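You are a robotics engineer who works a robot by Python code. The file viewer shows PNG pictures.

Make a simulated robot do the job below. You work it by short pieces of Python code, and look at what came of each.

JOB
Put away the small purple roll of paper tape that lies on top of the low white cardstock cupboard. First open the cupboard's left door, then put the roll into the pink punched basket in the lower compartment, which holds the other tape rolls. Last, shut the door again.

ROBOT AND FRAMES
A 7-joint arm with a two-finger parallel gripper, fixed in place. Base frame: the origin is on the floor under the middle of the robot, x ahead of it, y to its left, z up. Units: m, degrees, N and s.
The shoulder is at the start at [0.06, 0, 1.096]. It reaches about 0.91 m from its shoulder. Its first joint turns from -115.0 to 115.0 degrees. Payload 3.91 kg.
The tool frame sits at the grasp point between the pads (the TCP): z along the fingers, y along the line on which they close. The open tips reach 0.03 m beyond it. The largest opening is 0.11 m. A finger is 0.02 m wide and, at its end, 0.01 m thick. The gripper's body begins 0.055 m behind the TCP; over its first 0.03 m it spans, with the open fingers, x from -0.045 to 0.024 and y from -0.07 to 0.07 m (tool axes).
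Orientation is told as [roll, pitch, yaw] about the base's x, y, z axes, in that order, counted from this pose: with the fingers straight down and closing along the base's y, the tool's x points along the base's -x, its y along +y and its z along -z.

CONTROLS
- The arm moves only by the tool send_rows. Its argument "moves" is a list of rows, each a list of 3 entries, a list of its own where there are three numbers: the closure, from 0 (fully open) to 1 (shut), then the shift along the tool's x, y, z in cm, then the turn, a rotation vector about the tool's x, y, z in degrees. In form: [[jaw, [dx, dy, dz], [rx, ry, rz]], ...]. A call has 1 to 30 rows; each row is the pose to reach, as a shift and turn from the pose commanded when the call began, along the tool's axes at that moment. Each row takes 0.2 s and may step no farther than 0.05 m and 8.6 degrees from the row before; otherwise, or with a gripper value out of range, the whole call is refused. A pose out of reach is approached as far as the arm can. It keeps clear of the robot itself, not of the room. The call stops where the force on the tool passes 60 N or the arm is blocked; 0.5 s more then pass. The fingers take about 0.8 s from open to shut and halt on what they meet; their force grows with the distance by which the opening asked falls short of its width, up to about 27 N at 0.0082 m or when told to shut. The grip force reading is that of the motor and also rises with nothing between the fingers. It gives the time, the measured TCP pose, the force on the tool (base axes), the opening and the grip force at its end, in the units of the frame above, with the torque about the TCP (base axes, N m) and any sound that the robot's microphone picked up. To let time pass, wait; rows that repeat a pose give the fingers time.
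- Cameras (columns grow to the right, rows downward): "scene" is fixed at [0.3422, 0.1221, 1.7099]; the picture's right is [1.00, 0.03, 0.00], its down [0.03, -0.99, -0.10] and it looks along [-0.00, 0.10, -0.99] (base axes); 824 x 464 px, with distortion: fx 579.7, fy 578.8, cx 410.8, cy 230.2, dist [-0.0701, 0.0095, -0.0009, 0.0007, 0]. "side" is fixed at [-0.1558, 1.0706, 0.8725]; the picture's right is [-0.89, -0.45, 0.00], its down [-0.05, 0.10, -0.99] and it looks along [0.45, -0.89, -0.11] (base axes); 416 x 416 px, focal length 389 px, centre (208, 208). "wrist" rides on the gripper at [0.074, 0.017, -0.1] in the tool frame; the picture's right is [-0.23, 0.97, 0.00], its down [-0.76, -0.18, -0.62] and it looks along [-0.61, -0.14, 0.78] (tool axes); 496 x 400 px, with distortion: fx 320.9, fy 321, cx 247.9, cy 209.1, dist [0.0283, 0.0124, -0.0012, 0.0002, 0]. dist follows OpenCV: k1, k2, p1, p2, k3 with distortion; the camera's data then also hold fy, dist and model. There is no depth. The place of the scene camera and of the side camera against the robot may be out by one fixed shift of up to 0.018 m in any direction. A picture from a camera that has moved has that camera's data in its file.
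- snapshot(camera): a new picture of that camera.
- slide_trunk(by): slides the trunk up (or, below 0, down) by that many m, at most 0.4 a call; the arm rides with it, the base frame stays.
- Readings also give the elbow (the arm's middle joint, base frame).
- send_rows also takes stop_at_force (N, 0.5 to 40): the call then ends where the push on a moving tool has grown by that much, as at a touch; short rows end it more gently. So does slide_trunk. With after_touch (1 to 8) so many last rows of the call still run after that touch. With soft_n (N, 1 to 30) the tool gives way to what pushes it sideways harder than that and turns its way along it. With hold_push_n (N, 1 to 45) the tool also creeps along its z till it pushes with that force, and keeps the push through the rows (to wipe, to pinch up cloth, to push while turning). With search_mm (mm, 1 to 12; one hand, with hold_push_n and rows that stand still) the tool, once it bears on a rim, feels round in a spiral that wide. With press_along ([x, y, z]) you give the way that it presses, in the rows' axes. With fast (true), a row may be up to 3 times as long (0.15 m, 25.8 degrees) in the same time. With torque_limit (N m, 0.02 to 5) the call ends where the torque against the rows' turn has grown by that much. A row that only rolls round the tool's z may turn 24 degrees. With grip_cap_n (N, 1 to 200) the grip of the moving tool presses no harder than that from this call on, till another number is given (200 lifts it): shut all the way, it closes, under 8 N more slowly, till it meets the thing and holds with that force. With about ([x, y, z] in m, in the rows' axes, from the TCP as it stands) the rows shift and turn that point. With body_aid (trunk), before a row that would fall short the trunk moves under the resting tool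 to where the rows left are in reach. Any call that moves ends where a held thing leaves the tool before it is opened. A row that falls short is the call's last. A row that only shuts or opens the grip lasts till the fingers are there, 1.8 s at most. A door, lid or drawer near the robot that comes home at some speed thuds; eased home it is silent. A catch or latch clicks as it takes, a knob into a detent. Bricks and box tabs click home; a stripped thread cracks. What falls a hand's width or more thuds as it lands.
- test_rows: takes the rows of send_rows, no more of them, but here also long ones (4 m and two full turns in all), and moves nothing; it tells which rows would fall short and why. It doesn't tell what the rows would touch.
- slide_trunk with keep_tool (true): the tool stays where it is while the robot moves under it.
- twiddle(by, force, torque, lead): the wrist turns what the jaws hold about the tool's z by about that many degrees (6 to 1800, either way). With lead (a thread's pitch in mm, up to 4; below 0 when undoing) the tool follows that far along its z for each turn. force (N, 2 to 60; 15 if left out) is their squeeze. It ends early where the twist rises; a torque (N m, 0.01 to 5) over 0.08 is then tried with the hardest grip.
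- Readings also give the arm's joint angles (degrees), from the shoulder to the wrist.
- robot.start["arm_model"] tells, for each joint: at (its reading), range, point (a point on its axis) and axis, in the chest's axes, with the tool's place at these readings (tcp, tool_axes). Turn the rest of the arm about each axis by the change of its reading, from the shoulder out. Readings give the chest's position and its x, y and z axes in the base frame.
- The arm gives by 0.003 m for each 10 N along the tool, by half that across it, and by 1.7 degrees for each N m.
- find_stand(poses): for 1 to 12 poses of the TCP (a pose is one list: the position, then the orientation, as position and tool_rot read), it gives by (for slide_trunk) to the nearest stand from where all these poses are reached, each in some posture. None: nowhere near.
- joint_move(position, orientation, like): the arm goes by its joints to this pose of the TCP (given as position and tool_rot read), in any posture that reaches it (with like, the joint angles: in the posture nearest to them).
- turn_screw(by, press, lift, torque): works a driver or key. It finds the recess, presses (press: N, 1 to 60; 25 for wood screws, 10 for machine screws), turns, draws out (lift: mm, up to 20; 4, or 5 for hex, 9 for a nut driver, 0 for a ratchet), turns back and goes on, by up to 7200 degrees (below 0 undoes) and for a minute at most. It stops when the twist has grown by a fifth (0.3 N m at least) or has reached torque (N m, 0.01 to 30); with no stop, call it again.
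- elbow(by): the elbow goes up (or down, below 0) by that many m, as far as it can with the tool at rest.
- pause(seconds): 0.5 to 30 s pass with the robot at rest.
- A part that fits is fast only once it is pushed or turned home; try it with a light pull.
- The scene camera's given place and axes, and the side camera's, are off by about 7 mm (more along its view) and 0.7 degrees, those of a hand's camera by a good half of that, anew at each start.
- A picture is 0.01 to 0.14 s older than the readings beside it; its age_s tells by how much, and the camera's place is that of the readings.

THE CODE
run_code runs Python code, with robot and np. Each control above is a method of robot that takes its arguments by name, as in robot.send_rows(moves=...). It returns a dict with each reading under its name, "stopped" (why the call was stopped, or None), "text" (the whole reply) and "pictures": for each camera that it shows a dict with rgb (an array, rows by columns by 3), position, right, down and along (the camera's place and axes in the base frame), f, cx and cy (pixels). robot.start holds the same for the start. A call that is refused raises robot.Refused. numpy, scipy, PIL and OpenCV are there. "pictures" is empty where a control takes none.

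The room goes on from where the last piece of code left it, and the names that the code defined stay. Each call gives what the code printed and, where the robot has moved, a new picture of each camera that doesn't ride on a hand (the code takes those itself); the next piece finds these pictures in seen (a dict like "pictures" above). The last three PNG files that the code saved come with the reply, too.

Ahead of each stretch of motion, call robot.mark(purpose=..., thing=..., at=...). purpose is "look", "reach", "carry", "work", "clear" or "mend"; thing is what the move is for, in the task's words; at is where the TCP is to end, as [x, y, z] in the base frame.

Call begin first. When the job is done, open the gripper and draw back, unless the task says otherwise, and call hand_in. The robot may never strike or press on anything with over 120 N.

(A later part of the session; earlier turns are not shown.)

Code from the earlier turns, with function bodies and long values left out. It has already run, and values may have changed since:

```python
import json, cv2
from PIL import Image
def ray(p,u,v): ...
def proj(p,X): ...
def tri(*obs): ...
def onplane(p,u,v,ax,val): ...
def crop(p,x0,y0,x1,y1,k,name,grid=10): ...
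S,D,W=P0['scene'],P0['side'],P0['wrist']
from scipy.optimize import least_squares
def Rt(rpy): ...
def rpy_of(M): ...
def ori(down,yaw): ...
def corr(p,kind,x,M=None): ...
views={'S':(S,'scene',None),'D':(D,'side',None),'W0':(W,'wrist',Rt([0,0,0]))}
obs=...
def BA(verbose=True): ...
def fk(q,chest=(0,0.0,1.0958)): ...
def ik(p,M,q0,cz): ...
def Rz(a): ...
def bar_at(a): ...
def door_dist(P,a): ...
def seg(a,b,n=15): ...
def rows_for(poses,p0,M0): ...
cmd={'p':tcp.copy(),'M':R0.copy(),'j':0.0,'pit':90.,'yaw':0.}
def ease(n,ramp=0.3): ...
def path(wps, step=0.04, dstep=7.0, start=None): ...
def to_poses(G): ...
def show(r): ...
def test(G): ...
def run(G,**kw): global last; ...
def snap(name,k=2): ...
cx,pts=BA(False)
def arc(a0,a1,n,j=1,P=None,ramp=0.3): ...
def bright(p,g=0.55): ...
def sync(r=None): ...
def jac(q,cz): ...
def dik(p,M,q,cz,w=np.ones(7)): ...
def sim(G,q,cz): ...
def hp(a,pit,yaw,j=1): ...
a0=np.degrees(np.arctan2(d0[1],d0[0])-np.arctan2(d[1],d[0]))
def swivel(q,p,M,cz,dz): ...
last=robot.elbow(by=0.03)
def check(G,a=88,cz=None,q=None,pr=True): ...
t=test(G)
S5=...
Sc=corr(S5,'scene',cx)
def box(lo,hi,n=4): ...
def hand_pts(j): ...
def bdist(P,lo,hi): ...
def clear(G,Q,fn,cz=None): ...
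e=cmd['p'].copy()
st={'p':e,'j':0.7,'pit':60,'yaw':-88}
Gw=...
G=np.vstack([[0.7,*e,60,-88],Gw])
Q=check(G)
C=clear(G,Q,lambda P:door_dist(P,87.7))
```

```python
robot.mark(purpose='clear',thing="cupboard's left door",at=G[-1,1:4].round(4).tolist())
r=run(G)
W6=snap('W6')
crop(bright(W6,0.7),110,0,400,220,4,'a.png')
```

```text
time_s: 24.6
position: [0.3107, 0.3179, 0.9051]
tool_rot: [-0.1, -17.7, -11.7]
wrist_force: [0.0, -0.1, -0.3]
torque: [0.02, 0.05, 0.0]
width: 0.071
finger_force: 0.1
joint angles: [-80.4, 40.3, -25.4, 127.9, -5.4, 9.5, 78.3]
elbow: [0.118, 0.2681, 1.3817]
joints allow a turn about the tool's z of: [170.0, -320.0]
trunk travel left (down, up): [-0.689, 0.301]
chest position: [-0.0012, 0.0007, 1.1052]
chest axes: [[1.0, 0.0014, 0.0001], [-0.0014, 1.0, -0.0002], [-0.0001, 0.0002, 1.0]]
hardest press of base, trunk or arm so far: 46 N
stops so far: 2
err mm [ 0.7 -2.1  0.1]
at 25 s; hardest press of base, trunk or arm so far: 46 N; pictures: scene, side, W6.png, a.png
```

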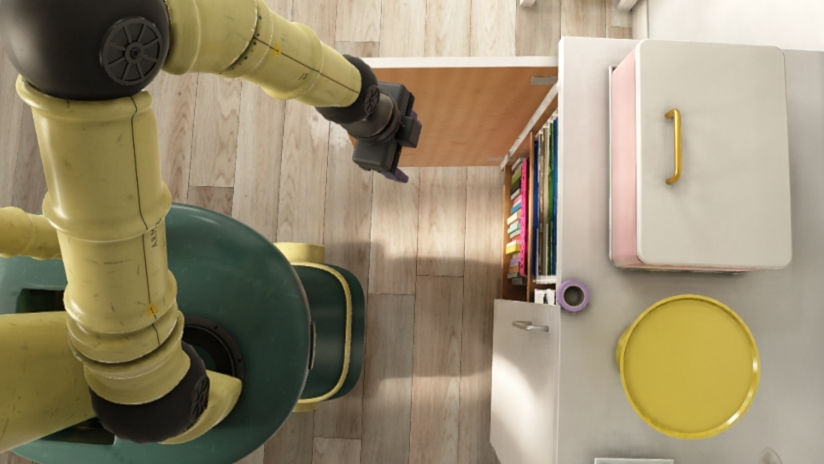

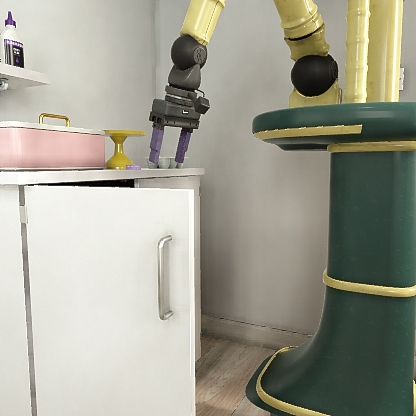

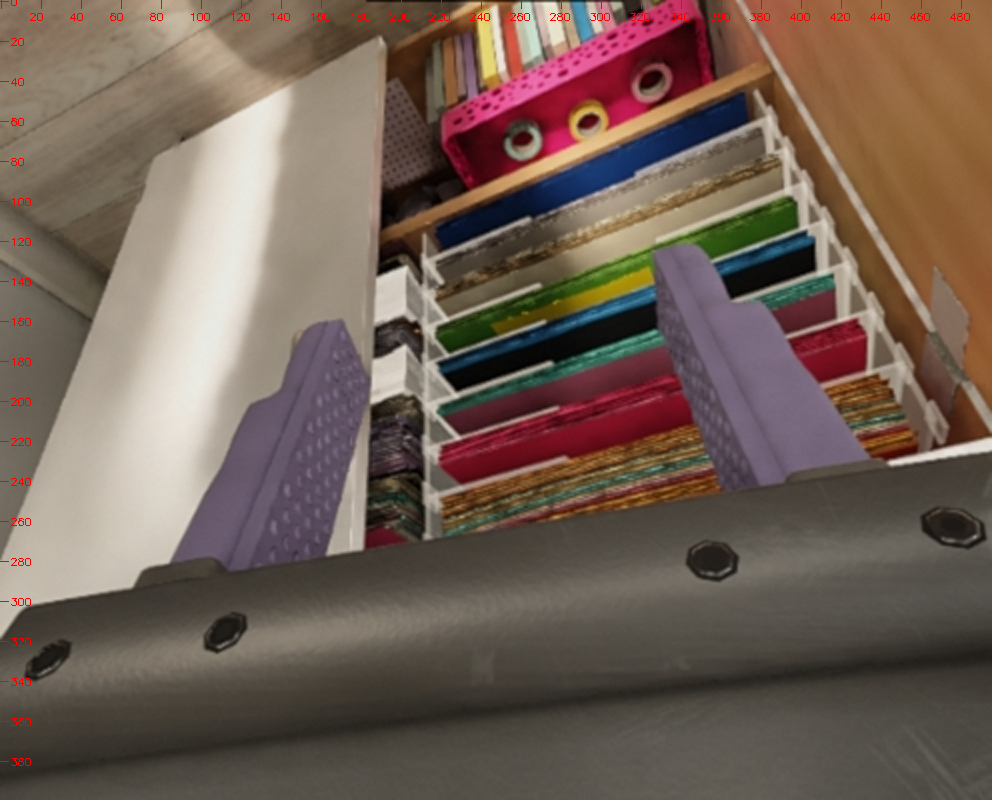

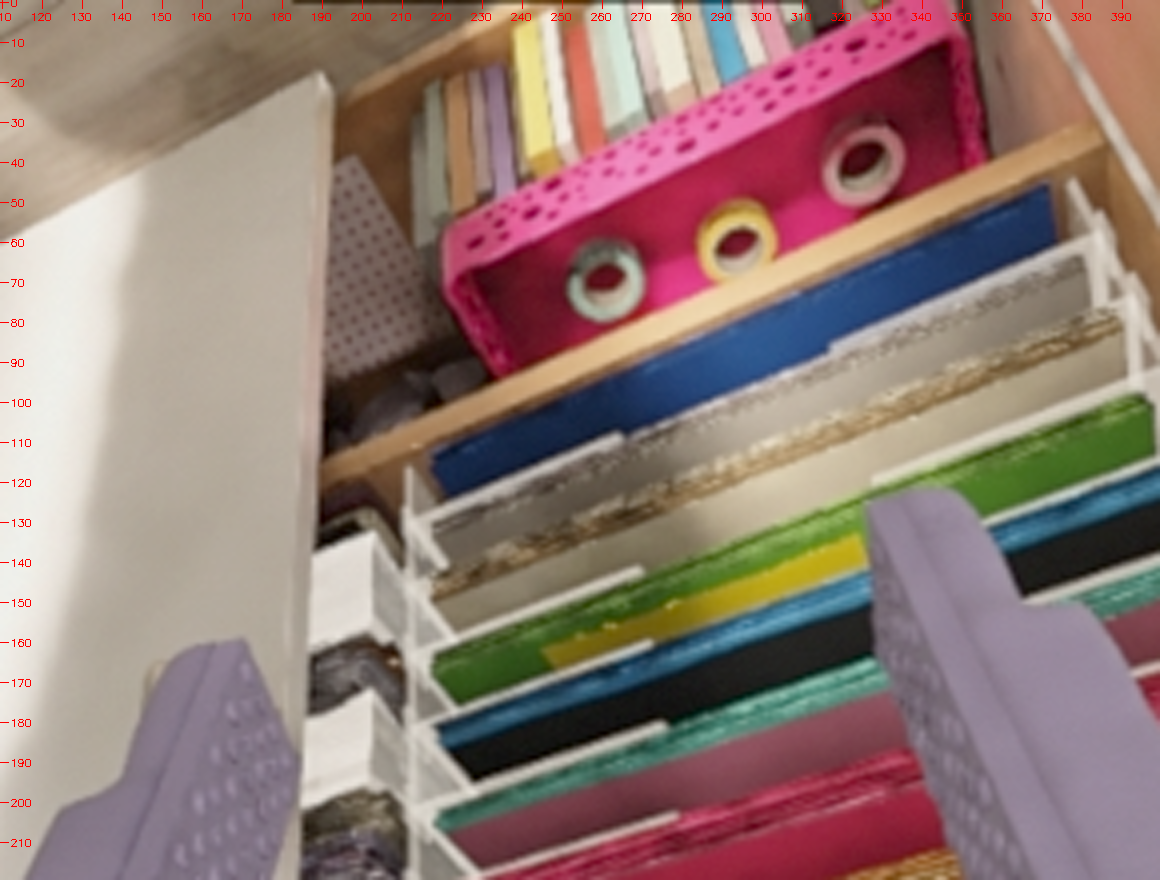

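```python
obs['seamb'].append(('W6',189.5,18))
obs['rimR']=[('S',523.8,276),('W6',222,68.5)]
obs['rimL']=[('S',525.5,158),('W6',350,6.5)]
obs['shLb']=[('S',529.3,132.5),('W6',384,29.5)]
obs['shLt']=[('S',531,130.5),('W6',386.5,35.5)]
obs['yelT']=[('S',515.3,251.7),('W6',241.3,39)]
obs['yelB']=[('S',505.8,253.7),('W6',237.8,6.5)]
cx,pts=BA()
W6c=corr(W6,'wrist',cx,views['W6'][2]);Sc=corr(S5,'scene',cx);Dc=corr(D,'side',cx)
crop(bright(W6,0.7),205,30,305,120,11,'a.png');crop(bright(W6,0.7),295,0,400,80,11,'b.png')
```

```text
cost 12.188614464458372 [-1.2 -0.7  0.2 -0.2  0.2  1.2 -0.3 -0.   0.6 -0.1 -0.5 -0.9  0.6  0.   0.6 -0.  -0.3 -0.6  0.3 -0.3  0.8]
Ltb [0.5612 0.14   0.7386]
Lbb [0.561  0.1407 0.5998]
Ltc [0.5295 0.1407 0.7386]
Lbc [0.5288 0.1397 0.6007]
Rtb [0.5612 0.0577 0.7389]
Rbb [0.562  0.0584 0.5993]
roll [0.5682 0.1141 0.8689]
topc [0.5533 0.5173 0.8552]
ht [0.5615 0.4949 0.7832]
hb [0.5624 0.4952 0.7425]
seamb [0.5665 0.0947 0.0706]
rimR [0.6103 0.1588 0.2809]
rimL [0.6071 0.4538 0.2897]
shLb [0.5867 0.4789 0.4362]
shLt [0.5868 0.4781 0.4541]
yelT [0.596  0.2208 0.2302]
yelB [0.5941 0.2228 0.0834]
at 25 s; hardest press of base, trunk or arm so far: 46 N; pictures: a.png, b.png
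```

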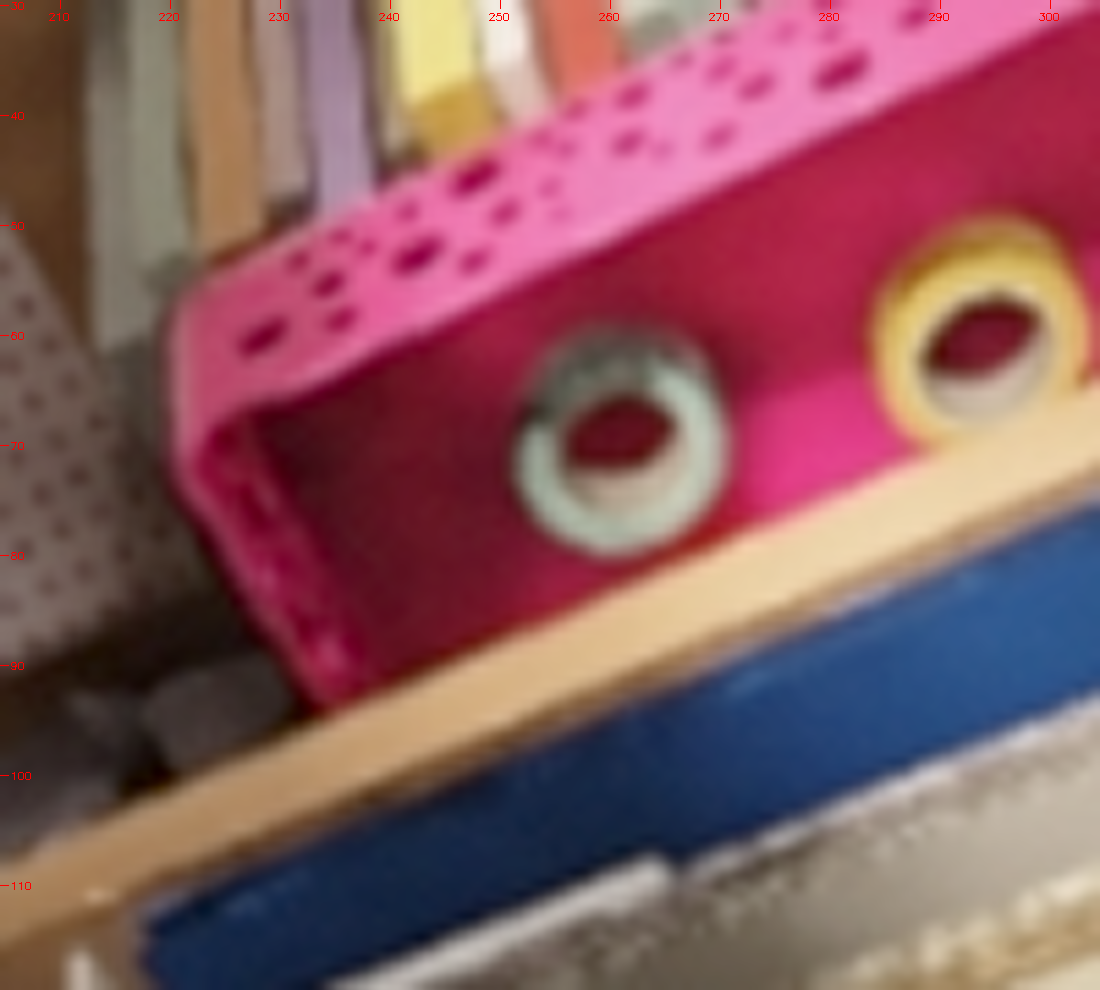

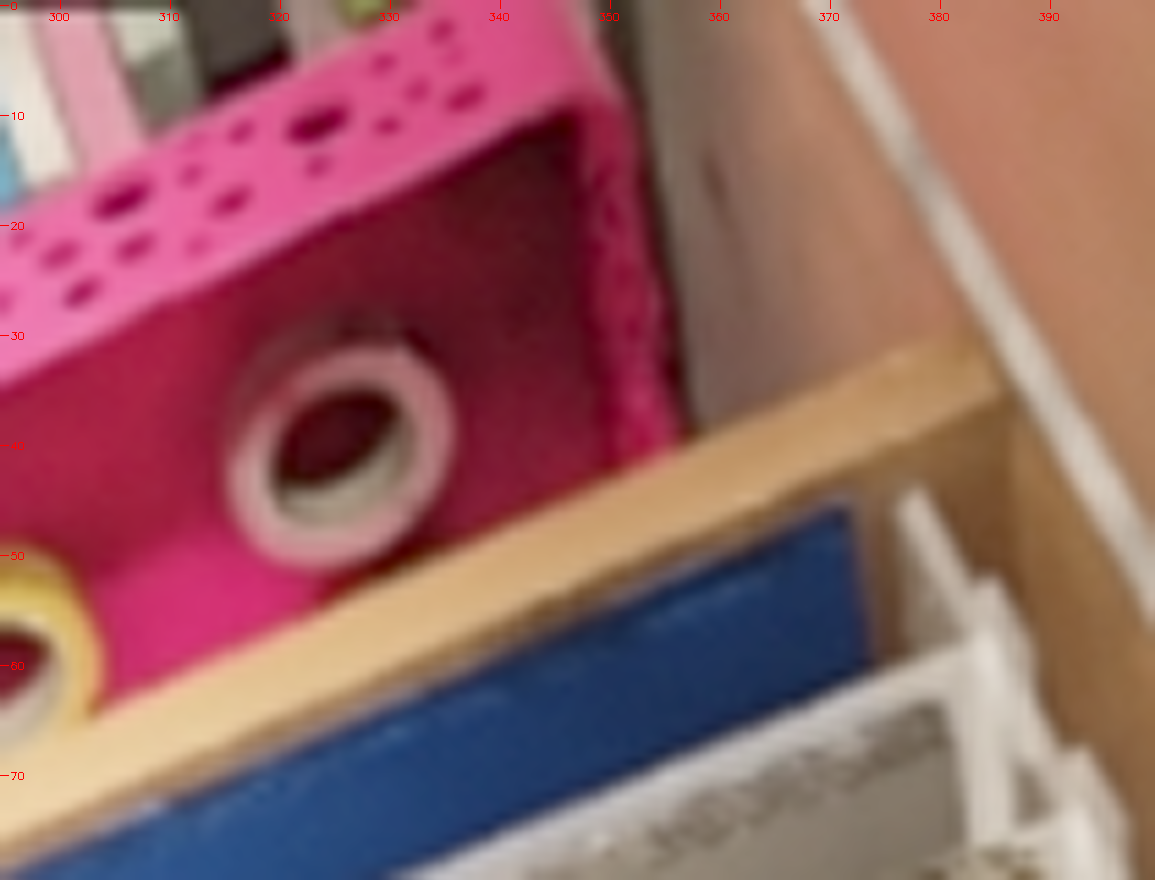

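```python
for z in (0.28,0.29):
    print('rim front',[onplane(W6c,u,v,2,z) for u,v in((230,65.5),(270,46.5),(300,32.3),(344,9.5))])
    print('rim side',onplane(W6c,222,74,2,z),onplane(W6c,234,94,2,z),onplane(W6c,355.5,38,2,z))
print('bottom front',[onplane(W6c,u,v,2,.232) for u,v in((232,50.5),(260,36.5),(318,6.5))])
for nm,(u,v,r_) in dict(mint=(261.2,71,9.8),yel=(293.7,62,9.8),pink=(325.8,40.8,10.2)).items():
    c=onplane(W6c,u,v,2,.25);print(nm,c,np.linalg.norm(onplane(W6c,u-r_,v,2,.25)-onplane(W6c,u+r_,v,2,.25)))
print('shelf',[onplane(W6c,u,v,0,.587) for u,v in((210,105),(260,83),(340,47.5))])
print('tray',[onplane(W6c,u,v,0,.587) for u,v in((212,116),)])
print('roll',[onplane(Sc,u,v,2,.8689) for u,v in((573.3,295.7),(557.5,295.7),(589,295.7),(573.3,279.5),(573.3,311.5))])
print('edge',[onplane(Sc,u,v,2,.854) for u,v in((561.3,270),(560,325))], onplane(Dc,133,169.3,1,.13),onplane(Dc,133,164.4,1,.13))
```

```text
rim front [array([0.6138, 0.1804, 0.28  ]), array([0.6144, 0.28  , 0.28  ]), array([0.6151, 0.3491, 0.28  ]), array([0.6128, 0.4433, 0.28  ])]
rim side [0.6243 0.1536 0.28  ] [0.6863 0.1544 0.28  ] [0.6834 0.4561 0.28  ]
rim front [array([0.6081, 0.1829, 0.29  ]), array([0.6086, 0.2811, 0.29  ]), array([0.6094, 0.3492, 0.29  ]), array([0.6071, 0.4421, 0.29  ])]
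rim side [0.6185 0.1565 0.29  ] [0.6796 0.1573 0.29  ] [0.6768 0.4547 0.29  ]
bottom front [array([0.6097, 0.1899, 0.232 ]), array([0.6095, 0.2624, 0.232 ]), array([0.6081, 0.3993, 0.232 ])]
mint [0.6787 0.2351 0.25  ] 0.048837383222281684
yel [0.6932 0.3148 0.25  ] 0.04821213540178448
pink [0.6781 0.3972 0.25  ] 0.047853944456021535
shelf [array([0.587 , 0.142 , 0.4286]), array([0.587 , 0.2531, 0.4292]), array([0.587 , 0.407 , 0.4306])]
tray [array([0.587 , 0.1465, 0.4647])]
roll [array([0.5682, 0.1142, 0.8689]), array([0.5449, 0.1134, 0.8689]), array([0.5914, 0.1149, 0.8689]), array([0.5679, 0.1378, 0.8689]), array([0.5685, 0.0912, 0.8689])]
edge [array([0.5539, 0.1518, 0.854 ]), array([0.5531, 0.0702, 0.854 ])] [0.5564 0.13   0.8548] [0.556  0.13   0.8692]
at 25 s; hardest press of base, trunk or arm so far: 46 N; pictures: none, as the robot has not moved
```

```python
import heapq
def poly_pts(P,d=0.002):
    P=np.array(P,float);o=[]
    for a,b in zip(P,np.roll(P,-1,0)): o.append(seg(a,b,max(2,int(np.linalg.norm(b-a)/d)+1)))
    return np.vstack(o)
def rect(x0,x1,z0,z1,d=0.002): return poly_pts([[x0,z0],[x1,z0],[x1,z1],[x0,z1]],d)
th=np.linspace(0,2*np.pi,80)
HAND2=np.vstack([rect(-.01,.01,-.055,.03),rect(-.012,.012,-.055,-.04),rect(-.026,.026,-.116,-.055,.003),rect(-.045,-.026,-.085,-.055,.003),rect(-.036,.036,-.14,-.116,.004),rect(-.033,.033,-.2,-.14,.004),
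  np.stack([.04*np.cos(th),-.205+.04*np.sin(th)],1),np.stack([.082+.022*np.cos(th[::3]),-.11+.022*np.sin(th[::3])],1)])
TIP=np.array([.01,.03])
def A2(p):
    M=ori(p,0);return np.array([[M[0,0],M[0,2]],[M[2,0],M[2,2]]])
env=dict(rx0=.607,rx1=.612,rz=.287,sx=.587,sz=.430)
def cl2(X,Z,p,ROLL2):
    P=(np.vstack([HAND2,ROLL2])-TIP)@A2(p).T
    x=np.asarray(X)[...,None]+P[:,0];z=np.asarray(Z)[...,None]+P[:,1]
    d1=np.hypot(np.maximum(0,np.maximum(env['rx0']-x,x-env['rx1'])),np.maximum(0,z-env['rz'])).min(-1)
    d2=np.hypot(np.maximum(0,env['sx']-x),np.maximum(0,env['sz']-z)).min(-1)
    return d1,d2
def roll2(pg,dx=0.002,dz=0.004):
    return rect(dx-.0235,dx+.0235,-dz,.0147-dz)@np.linalg.inv(A2(pg)).T+TIP
xs=np.arange(.56,.665,.002);zs=np.arange(.238,.335,.002);pps=np.arange(26,67,2.)
XX,ZZ=np.meshgrid(xs,zs,indexing='ij')
from scipy import ndimage
for pg in (40,46,52,58):
    RL=roll2(pg)
    CL=np.stack([np.minimum(*cl2(XX,ZZ,p,RL)) for p in pps],-1)
    print('grasp',pg)
    for xg in (.64,.644):
        i=np.argmin(abs(xs-xg))
        print('  x',xg,[(round(zs[k],3),int(pps[CL[i,k].argmax()]),round(CL[i,k].max()*1000)) for k in range(0,len(zs),3)])
```

```text
grasp 40
  x 0.64 [(np.float64(0.238), 62, 1), (np.float64(0.244), 60, 3), (np.float64(0.25), 58, 4), (np.float64(0.256), 56, 6), (np.float64(0.262), 54, 6), (np.float64(0.268), 46, 6), (np.float64(0.274), 40, 7), (np.float64(0.28), 40, 7), (np.float64(0.286), 40, 7), (np.float64(0.292), 48, 7), (np.float64(0.298), 46, 11), (np.float64(0.304), 36, 13), (np.float64(0.31), 32, 18), (np.float64(0.316), 26, 22), (np.float64(0.322), 26, 19), (np.float64(0.328), 26, 14), (np.float64(0.334), 26, 8)]
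  x 0.644 [(np.float64(0.238), 60, 3), (np.float64(0.244), 58, 4), (np.float64(0.25), 56, 6), (np.float64(0.256), 54, 8), (np.float64(0.262), 52, 10), (np.float64(0.268), 48, 10), (np.float64(0.274), 40, 11), (np.float64(0.28), 40, 11), (np.float64(0.286), 40, 11), (np.float64(0.292), 32, 11), (np.float64(0.298), 42, 13), (np.float64(0.304), 34, 15), (np.float64(0.31), 30, 19), (np.float64(0.316), 26, 23), (np.float64(0.322), 26, 17), (np.float64(0.328), 26, 12), (np.float64(0.334), 26, 6)]
grasp 46
  x 0.64 [(np.float64(0.238), 62, 1), (np.float64(0.244), 60, 3), (np.float64(0.25), 58, 4), (np.float64(0.256), 56, 6), (np.float64(0.262), 52, 6), (np.float64(0.268), 46, 7), (np.float64(0.274), 46, 7), (np.float64(0.28), 46, 7), (np.float64(0.286), 46, 7), (np.float64(0.292), 38, 7), (np.float64(0.298), 48, 10), (np.float64(0.304), 38, 12), (np.float64(0.31), 32, 16), (np.float64(0.316), 28, 21), (np.float64(0.322), 26, 19), (np.float64(0.328), 26, 14), (np.float64(0.334), 26, 8)]
  x 0.644 [(np.float64(0.238), 60, 3), (np.float64(0.244), 58, 4), (np.float64(0.25), 56, 6), (np.float64(0.256), 54, 8), (np.float64(0.262), 52, 10), (np.float64(0.268), 48, 10), (np.float64(0.274), 46, 11), (np.float64(0.28), 46, 11), (np.float64(0.286), 46, 11), (np.float64(0.292), 38, 11), (np.float64(0.298), 28, 12), (np.float64(0.304), 34, 15), (np.float64(0.31), 30, 18), (np.float64(0.316), 26, 22), (np.float64(0.322), 26, 17), (np.float64(0.328), 26, 12), (np.float64(0.334), 26, 6)]
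grasp 52
  x 0.64 [(np.float64(0.238), 62, 1), (np.float64(0.244), 60, 3), (np.float64(0.25), 58, 4), (np.float64(0.256), 56, 6), (np.float64(0.262), 52, 7), (np.float64(0.268), 52, 7), (np.float64(0.274), 52, 7), (np.float64(0.28), 50, 6), (np.float64(0.286), 48, 6), (np.float64(0.292), 44, 7), (np.float64(0.298), 48, 9), (np.float64(0.304), 38, 11), (np.float64(0.31), 32, 15), (np.float64(0.316), 28, 19), (np.float64(0.322), 26, 19), (np.float64(0.328), 26, 14), (np.float64(0.334), 26, 8)]
  x 0.644 [(np.float64(0.238), 60, 3), (np.float64(0.244), 58, 4), (np.float64(0.25), 56, 6), (np.float64(0.256), 54, 8), (np.float64(0.262), 52, 10), (np.float64(0.268), 50, 10), (np.float64(0.274), 50, 10), (np.float64(0.28), 48, 10), (np.float64(0.286), 46, 10), (np.float64(0.292), 44, 11), (np.float64(0.298), 34, 12), (np.float64(0.304), 26, 15), (np.float64(0.31), 30, 18), (np.float64(0.316), 26, 22), (np.float64(0.322), 26, 17), (np.float64(0.328), 26, 12), (np.float64(0.334), 26, 6)]
grasp 58
  x 0.64 [(np.float64(0.238), 62, 1), (np.float64(0.244), 60, 3), (np.float64(0.25), 58, 4), (np.float64(0.256), 56, 6), (np.float64(0.262), 54, 6), (np.float64(0.268), 54, 6), (np.float64(0.274), 52, 5), (np.float64(0.28), 50, 5), (np.float64(0.286), 50, 6), (np.float64(0.292), 46, 7), (np.float64(0.298), 38, 9), (np.float64(0.304), 28, 11), (np.float64(0.31), 34, 15), (np.float64(0.316), 28, 19), (np.float64(0.322), 26, 19), (np.float64(0.328), 26, 14), (np.float64(0.334), 26, 8)]
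  x 0.644 [(np.float64(0.238), 60, 3), (np.float64(0.244), 58, 4), (np.float64(0.25), 56, 6), (np.float64(0.256), 54, 8), (np.float64(0.262), 52, 9), (np.float64(0.268), 50, 9), (np.float64(0.274), 50, 9), (np.float64(0.28), 48, 9), (np.float64(0.286), 46, 10), (np.float64(0.292), 46, 11), (np.float64(0.298), 40, 12), (np.float64(0.304), 28, 15), (np.float64(0.31), 26, 18), (np.float64(0.316), 26, 21), (np.float64(0.322), 26, 17), (np.float64(0.328), 26, 12), (np.float64(0.334), 26, 6)]
at 25 s; hardest press of base, trunk or arm so far: 46 N; pictures: none, as the robot has not moved
```

```python
def tcp_from_corner(x,y,z,p): return np.array([x,y,z])-ori(p,0)@[.01,0,.03]
ROLL=np.array([0.5682,0.1143]);ZS=0.8545
RG_=tcp_from_corner(ROLL[0]-0.0005,ROLL[1],ZS+0.004,53);RPRE=RG_-0.06*ori(53,0)[:,2];print(RG_,RPRE)
def stt(g): return {'j':g[0],'p':np.array(g[1:4]),'pit':g[4],'yaw':g[5]}
G1=path([(0.35,RPRE+[-0.045,0.025,0.02],56,0),(0.35,RPRE,53,0)],step=0.042)
Q1=check(G1);print(test(G1))
G2=path([(0.35,RG_,53,0)],start=stt(G1[-1]));Q2=check(G2,q=Q1[-1,:7])
for yy in (0.281,0.35):
    G3=path([(1,RG_+[-.012,0,.018],53,0),(1,[0.47,0.16,0.875],52,0),(1,[0.49,yy,0.71],40,0)],start=stt(G2[-1]));Q3=check(G3,q=Q2[-1,:7])
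    g=G3[-1].copy();g[3]-=.37
    G4=path([(1,tcp_from_corner(.58,yy,.312,32),32,0),(1,tcp_from_corner(.645,yy,.308,32),32,0),(1,tcp_from_corner(.651,yy,.275,46),46,0),(1,tcp_from_corner(.651,yy,.239,56),56,0)],start=stt(g));Q4=check(G4,q=Q3[-1,:7],cz=1.105-.37)
    print(fk(Q4[-1,:7],(0,0,.735))[2].round(3))
    print(clear(G3,Q3,lambda P:door_dist(P,87.7)).min(0),clear(G4,Q4,lambda P:door_dist(P,87.7),cz=.735).min(0))
topf=lambda P:min(bdist(P,[.553,-.33,0],[1,.518,.8545]),bdist(P,[.62,.16,.85],[.85,.48,1.0]),bdist(P,[.595,-.08,.85],[.8,.11,1.0]))
print(clear(G1,Q1,topf).min(0),clear(G2,Q2,topf).min(0),clear(G3,Q3,topf).min(0))
```

```text
[0.5576319  0.1143     0.88847722] [0.521523   0.1143     0.93639535]
J1 min -81.0 max err 0.0 end [-53.  45. -44. 133. -28. -27.  58.   0.] maxstep [5. 3. 4. 3. 4. 5. 4. 0.]
every row is in reach
J1 min -50.0 max err 0.0 end [-48.  54. -40. 125. -27. -29.  60.   0.] maxstep [2. 4. 2. 4. 1. 1. 1. 0.]
J1 min -81.0 max err 0.0 end [-81.  90. -40. 109.  20. -28.  65.   0.] maxstep [6. 6. 2. 6. 6. 3. 2. 0.]
J1 min -81.0 max err 0.0 end [-46.  91. -26.  69.  -3.  -3.  55.   0.] maxstep [6. 4. 7. 7. 9. 5. 2. 0.]
[[ 0.06  -0.     0.635]
 [ 0.06  -0.     0.735]
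 [ 0.141  0.083  0.732]
 [ 0.342  0.266  0.692]
 [ 0.415  0.291  0.619]
 [ 0.528  0.281  0.439]
 [ 0.567  0.281  0.381]]
[0.17099176 0.12492362 0.14438212 0.14297531 0.12122945 0.20690741] [0.17120628 0.12512215 0.14461199 0.14276596 0.04079824 0.03186278]
J1 min -86.0 max err 0.0 end [-86.  92. -45.  99.  22. -14.  67.   0.] maxstep [6. 6. 2. 7. 6. 4. 2. 0.]
J1 min -86.0 max err 0.0 end [-50.  96. -30.  56.   7.   8.  52.   0.] maxstep [6. 5. 8. 8. 7. 5. 4. 0.]
[[ 0.06  -0.     0.635]
 [ 0.06  -0.     0.735]
 [ 0.134  0.089  0.724]
 [ 0.319  0.283  0.664]
 [ 0.395  0.326  0.602]
 [ 0.528  0.35   0.439]
 [ 0.567  0.35   0.381]]
[0.10204735 0.0559792  0.07543771 0.07410981 0.07081506 0.20017351] [0.10226187 0.05617774 0.07566758 0.07382181 0.02035137 0.04250275]
[0.04743619 0.07102498 0.17036663 0.11897211 0.17889628 0.43770259] [0.004      0.03452932 0.11650724 0.07669104 0.12706935 0.39033486] [0.00842405 0.03658154 0.12085517 0.07874406 0.13042326 0.39442766]
at 25 s; hardest press of base, trunk or arm so far: 46 N; pictures: scene, side
```

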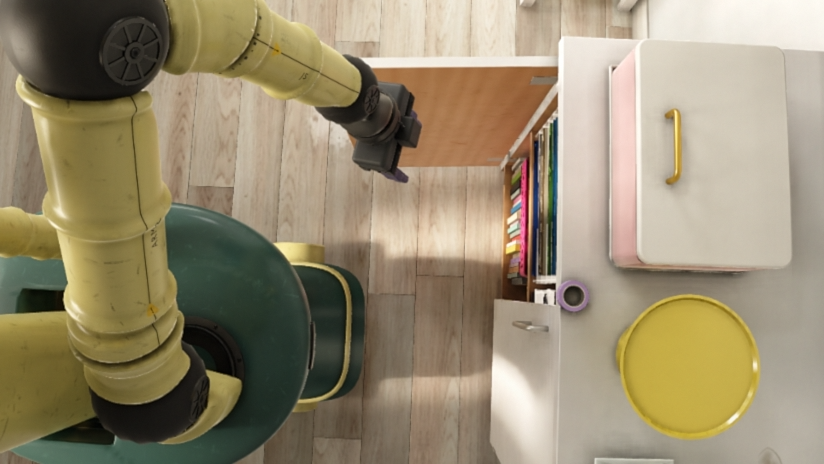

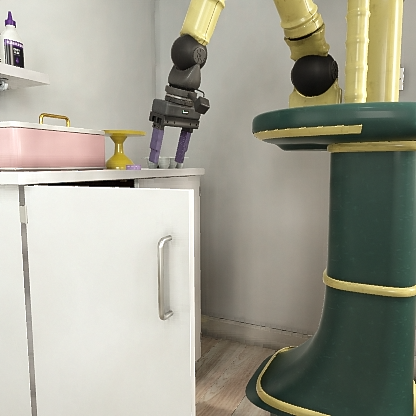

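```python
robot.mark(purpose='reach',thing='small purple roll of paper tape',at=RG_.round(4).tolist())
r=run(G1)
W7=snap('W7')
W7c=corr(W7,'wrist',cx,views['W7'][2])
def overlay(p,c,sets,box_,k,name):
    x0,y0,x1,y1=box_
    crop(p,x0,y0,x1,y1,k,name);im=np.array(Image.open(name))
    for P,col in sets:
        for u,v in proj(c,P): cv2.circle(im,(int((u-x0+.5)*k),int((v-y0+.5)*k)),1,col,-1)
    Image.fromarray(im).save(name)
def circ(x,y,z,r_): return np.stack([x+r_*np.cos(th),y+r_*np.sin(th),z+0*th],1)
overlay(W7,W7c,[(circ(*ROLL,.869,.0233),(0,255,0)),(circ(*ROLL,.8545,.0233),(255,0,0)),(seg(np.array([.5535,.05,.8545]),np.array([.5535,.18,.8545]),60),(0,0,255))],(160,70,340,230),6,'a.png')
```

```text
time_s: 27.4
position: [0.524, 0.1119, 0.9364]
tool_rot: [0.0, -36.7, -0.1]
wrist_force: [0.4, 0.2, 0.1]
torque: [0.02, 0.0, 0.01]
width: 0.071
finger_force: 0.0
joint angles: [-52.4, 44.8, -43.2, 132.3, -29.3, -26.8, 58.3]
elbow: [0.2608, 0.2146, 1.3605]
joints allow a turn about the tool's z of: [270.0, -270.0]
trunk travel left (down, up): [-0.689, 0.301]
chest position: [-0.0003, -0.0003, 1.1043]
chest axes: [[1.0, -0.0022, 0.0002], [0.0022, 1.0, 0.0], [-0.0002, 0.0, 1.0]]
hardest press of base, trunk or arm so far: 46 N
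stops so far: 2
err mm [ 2.5 -2.4  0. ]
at 27 s; hardest press of base, trunk or arm so far: 46 N; pictures: scene, side, W7.png, a.png
```

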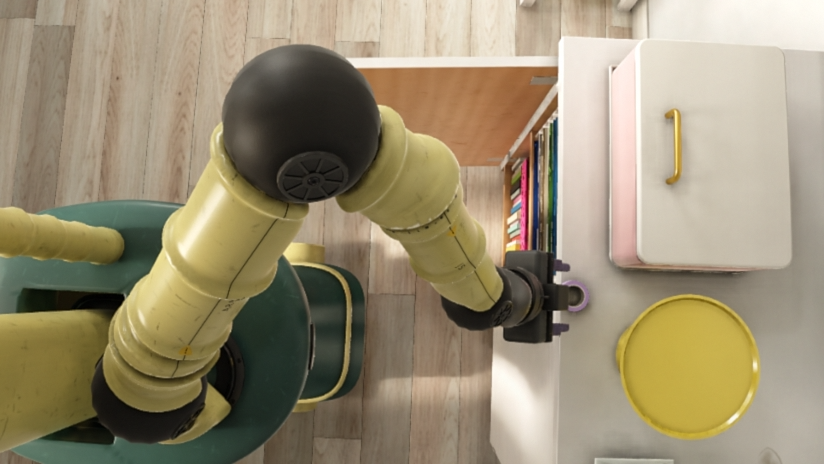

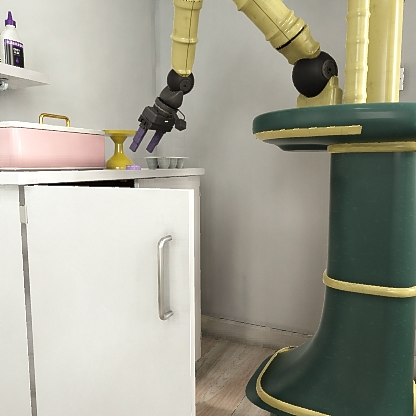

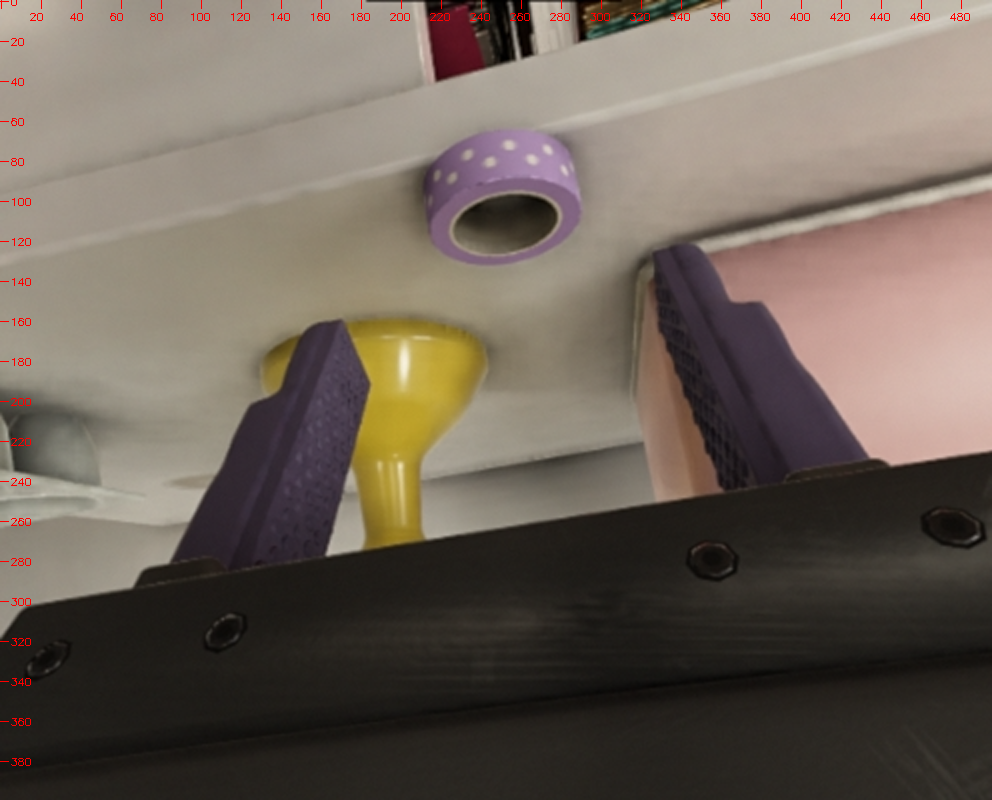

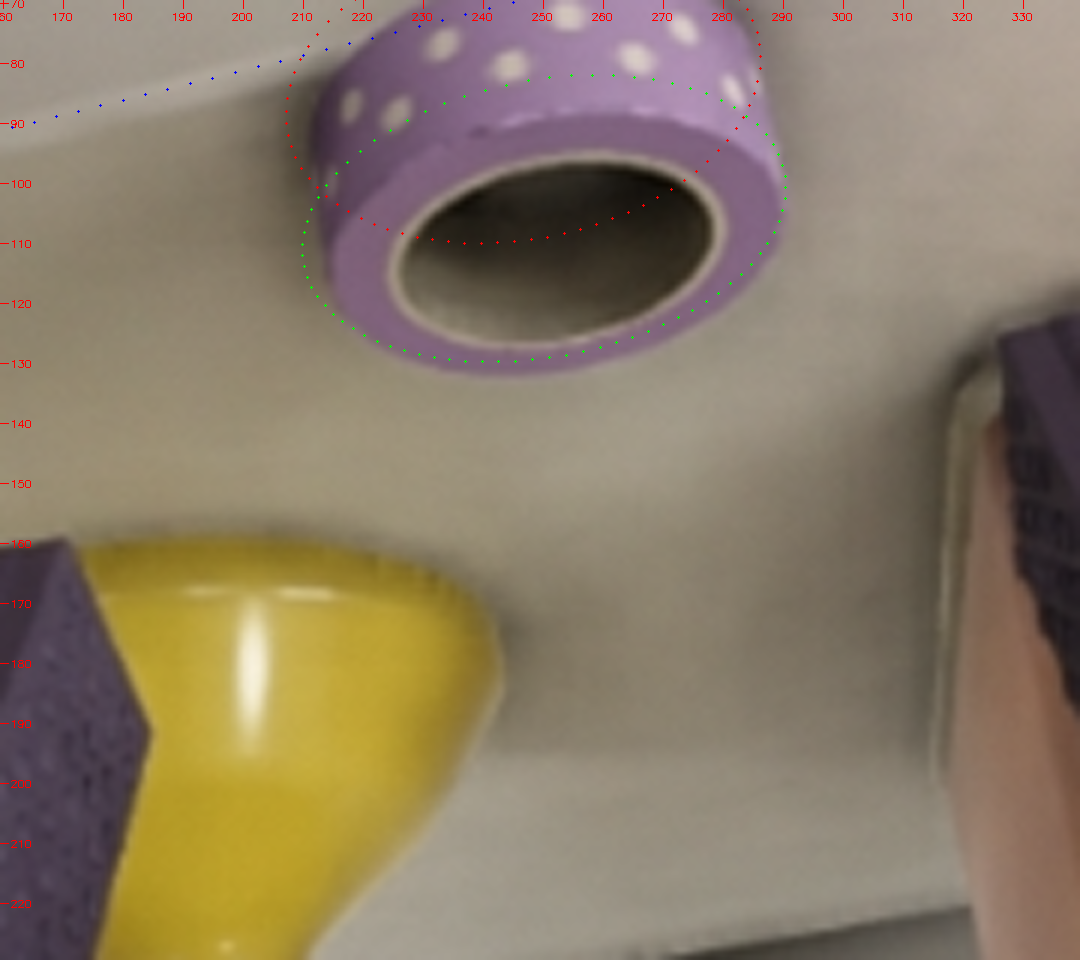

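```python
rr=robot.snapshot(camera='wrist');print(rr['text'])
print(W7['position'],rr['pictures']['wrist']['position'])
W7=snap('W7');W7c=corr(W7,'wrist',cx,views['W7'][2])
t7=np.array(last['position']);M7=Rt(last['tool_rot'])
print(proj(W7c,[t7+M7@[a,b*.0355,.03] for a in(.01,-.01) for b in(1,-1)]))
hsv=cv2.cvtColor(W7['rgb'],cv2.COLOR_RGB2HSV);im=W7['rgb'].astype(float)
def roll_outline(p,box_):
    x0,y0,x1,y1=box_;k=4
    im=cv2.resize(p['rgb'][y0:y1,x0:x1],None,fx=k,fy=k,interpolation=cv2.INTER_CUBIC).astype(float)
    m=((im[...,2]-im[...,1])/(im[...,1]+10)>0.05).astype(np.uint8)
    c=max(cv2.findContours(m,cv2.RETR_EXTERNAL,cv2.CHAIN_APPROX_NONE)[0],key=cv2.contourArea)[:,0]
    return (c+.5)/k-.5+[x0,y0]
O=roll_outline(W7,(190,45,310,150))[::8]
def rres(z):
    x,y,zt,zb,r_=z
    h=cv2.convexHull(proj(W7c,np.vstack([circ(x,y,zt,r_),circ(x,y,zb,r_)])).astype(np.float32))
    a=[cv2.pointPolygonTest(h,(float(u),float(v)),True)/3 for u,v in O]
    return np.concatenate([a,proj(Sc,[x,y,zt])[0]-[573.3,295.7]])
o=least_squares(rres,[.569,.114,.87,.855,.023],diff_step=1e-4,x_scale=.001);print(o.x,o.cost)
x,y,zt,zb,r_=o.x
overlay(W7,W7c,[(circ(x,y,zt,r_),(0,255,0)),(circ(x,y,zb,r_),(255,0,0))],(160,40,340,200),6,'a.png')
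```

```text
taken
[0.4051 0.13   0.9717] [0.4051 0.13   0.9717]
[[323.22101898 124.806954  ]
 [168.5153492  158.34709945]
 [326.8481371  164.19546281]
 [183.80052257 192.62916661]]
[0.56756215 0.11541231 0.87177433 0.85765264 0.02182284] 1.531904216167747
at 27 s; hardest press of base, trunk or arm so far: 46 N; pictures: W7.png, a.png
```

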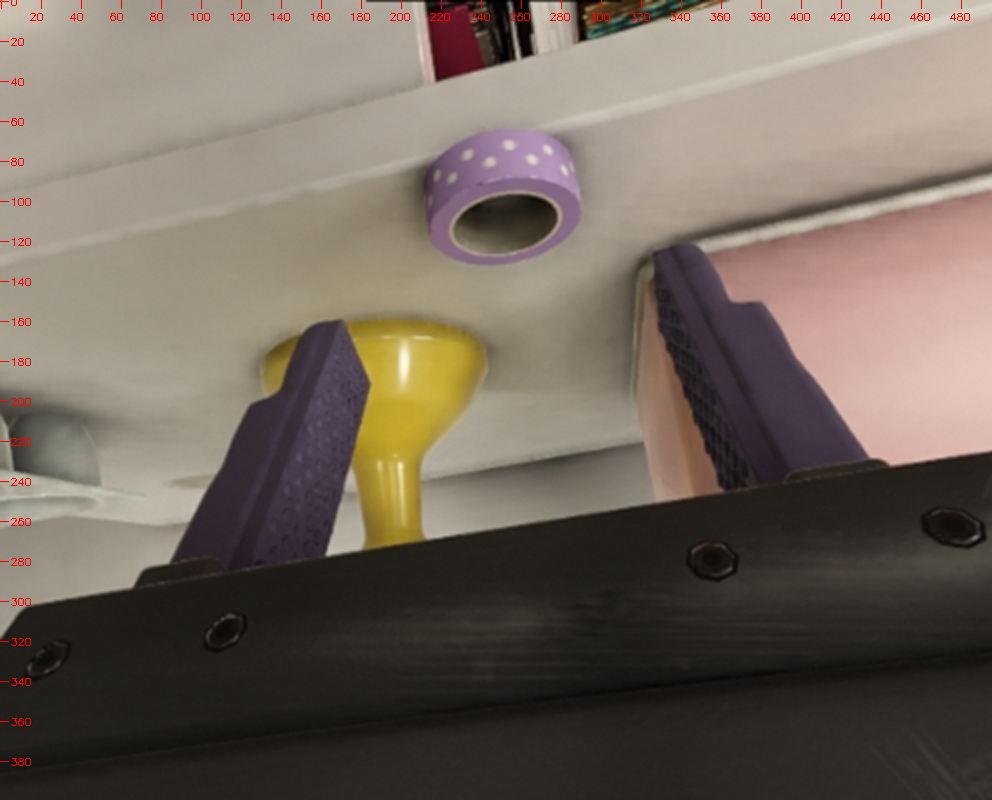

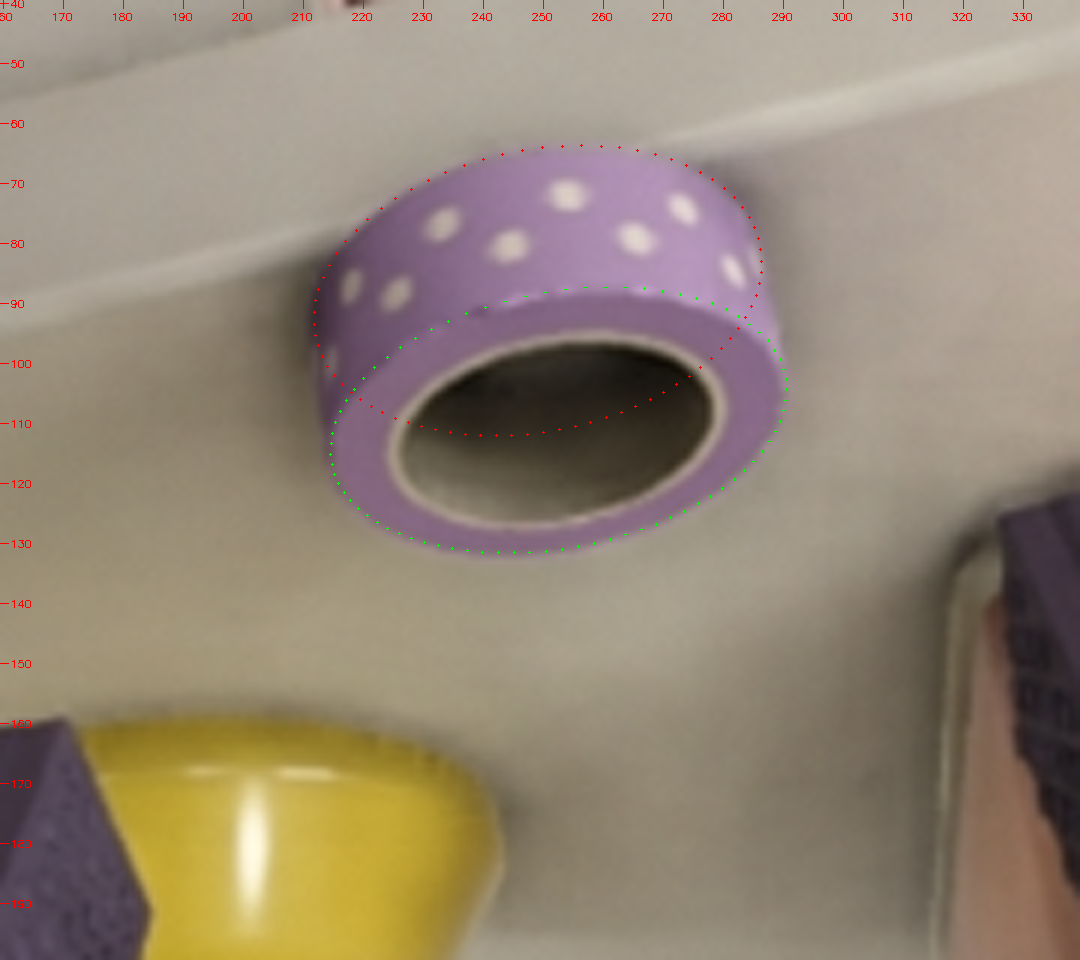

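```python
RG_=tcp_from_corner(0.5665,0.1146,0.8603,53)
robot.mark(purpose='reach',thing='small purple roll of paper tape',at=RG_.round(4).tolist())
G=path([(0.42,RG_,53,0)],step=0.018)
r=run(G)
W8=snap('W8');W8c=corr(W8,'wrist',cx,views['W8'][2])
t8=np.array(last['position']);M8=Rt(last['tool_rot']);print('corner',t8+M8@[.01,0,.03])
overlay(W8,W8c,[(circ(x,y,zt,r_),(0,255,0)),(circ(x,y,zb,r_),(255,0,0)),(seg(np.array([x,y-r_,zb]),np.array([x,y-r_,zt])),(0,0,255)),(seg(np.array([x,y+r_,zb]),np.array([x,y+r_,zt])),(0,0,255))],(150,70,350,230),6,'a.png')
crop(robot.snapshot(camera='side')['pictures']['side'],100,90,200,190,10,'b.png')
```

```text
time_s: 28.9
position: [0.5578, 0.1134, 0.8902]
tool_rot: [0.0, -36.7, 0.2]
wrist_force: [0.4, -0.1, -0.1]
torque: [-0.02, -0.01, -0.03]
width: 0.0651
finger_force: 0.1
joint angles: [-47.4, 53.1, -39.5, 125.1, -27.8, -28.8, 59.1]
elbow: [0.2987, 0.2233, 1.3151]
joints allow a turn about the tool's z of: [270.0, -210.0]
trunk travel left (down, up): [-0.689, 0.301]
chest position: [0.0011, 0.0003, 1.1043]
chest axes: [[1.0, -0.0002, -0.0002], [0.0002, 1.0, -0.0001], [0.0002, 0.0001, 1.0]]
hardest press of base, trunk or arm so far: 46 N
stops so far: 2
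err mm [ 1.4 -1.2 -0.1]
corner [0.56771094 0.1134346  0.86017048]
at 29 s; hardest press of base, trunk or arm so far: 46 N; pictures: scene, side, W8.png, a.png, b.png
```

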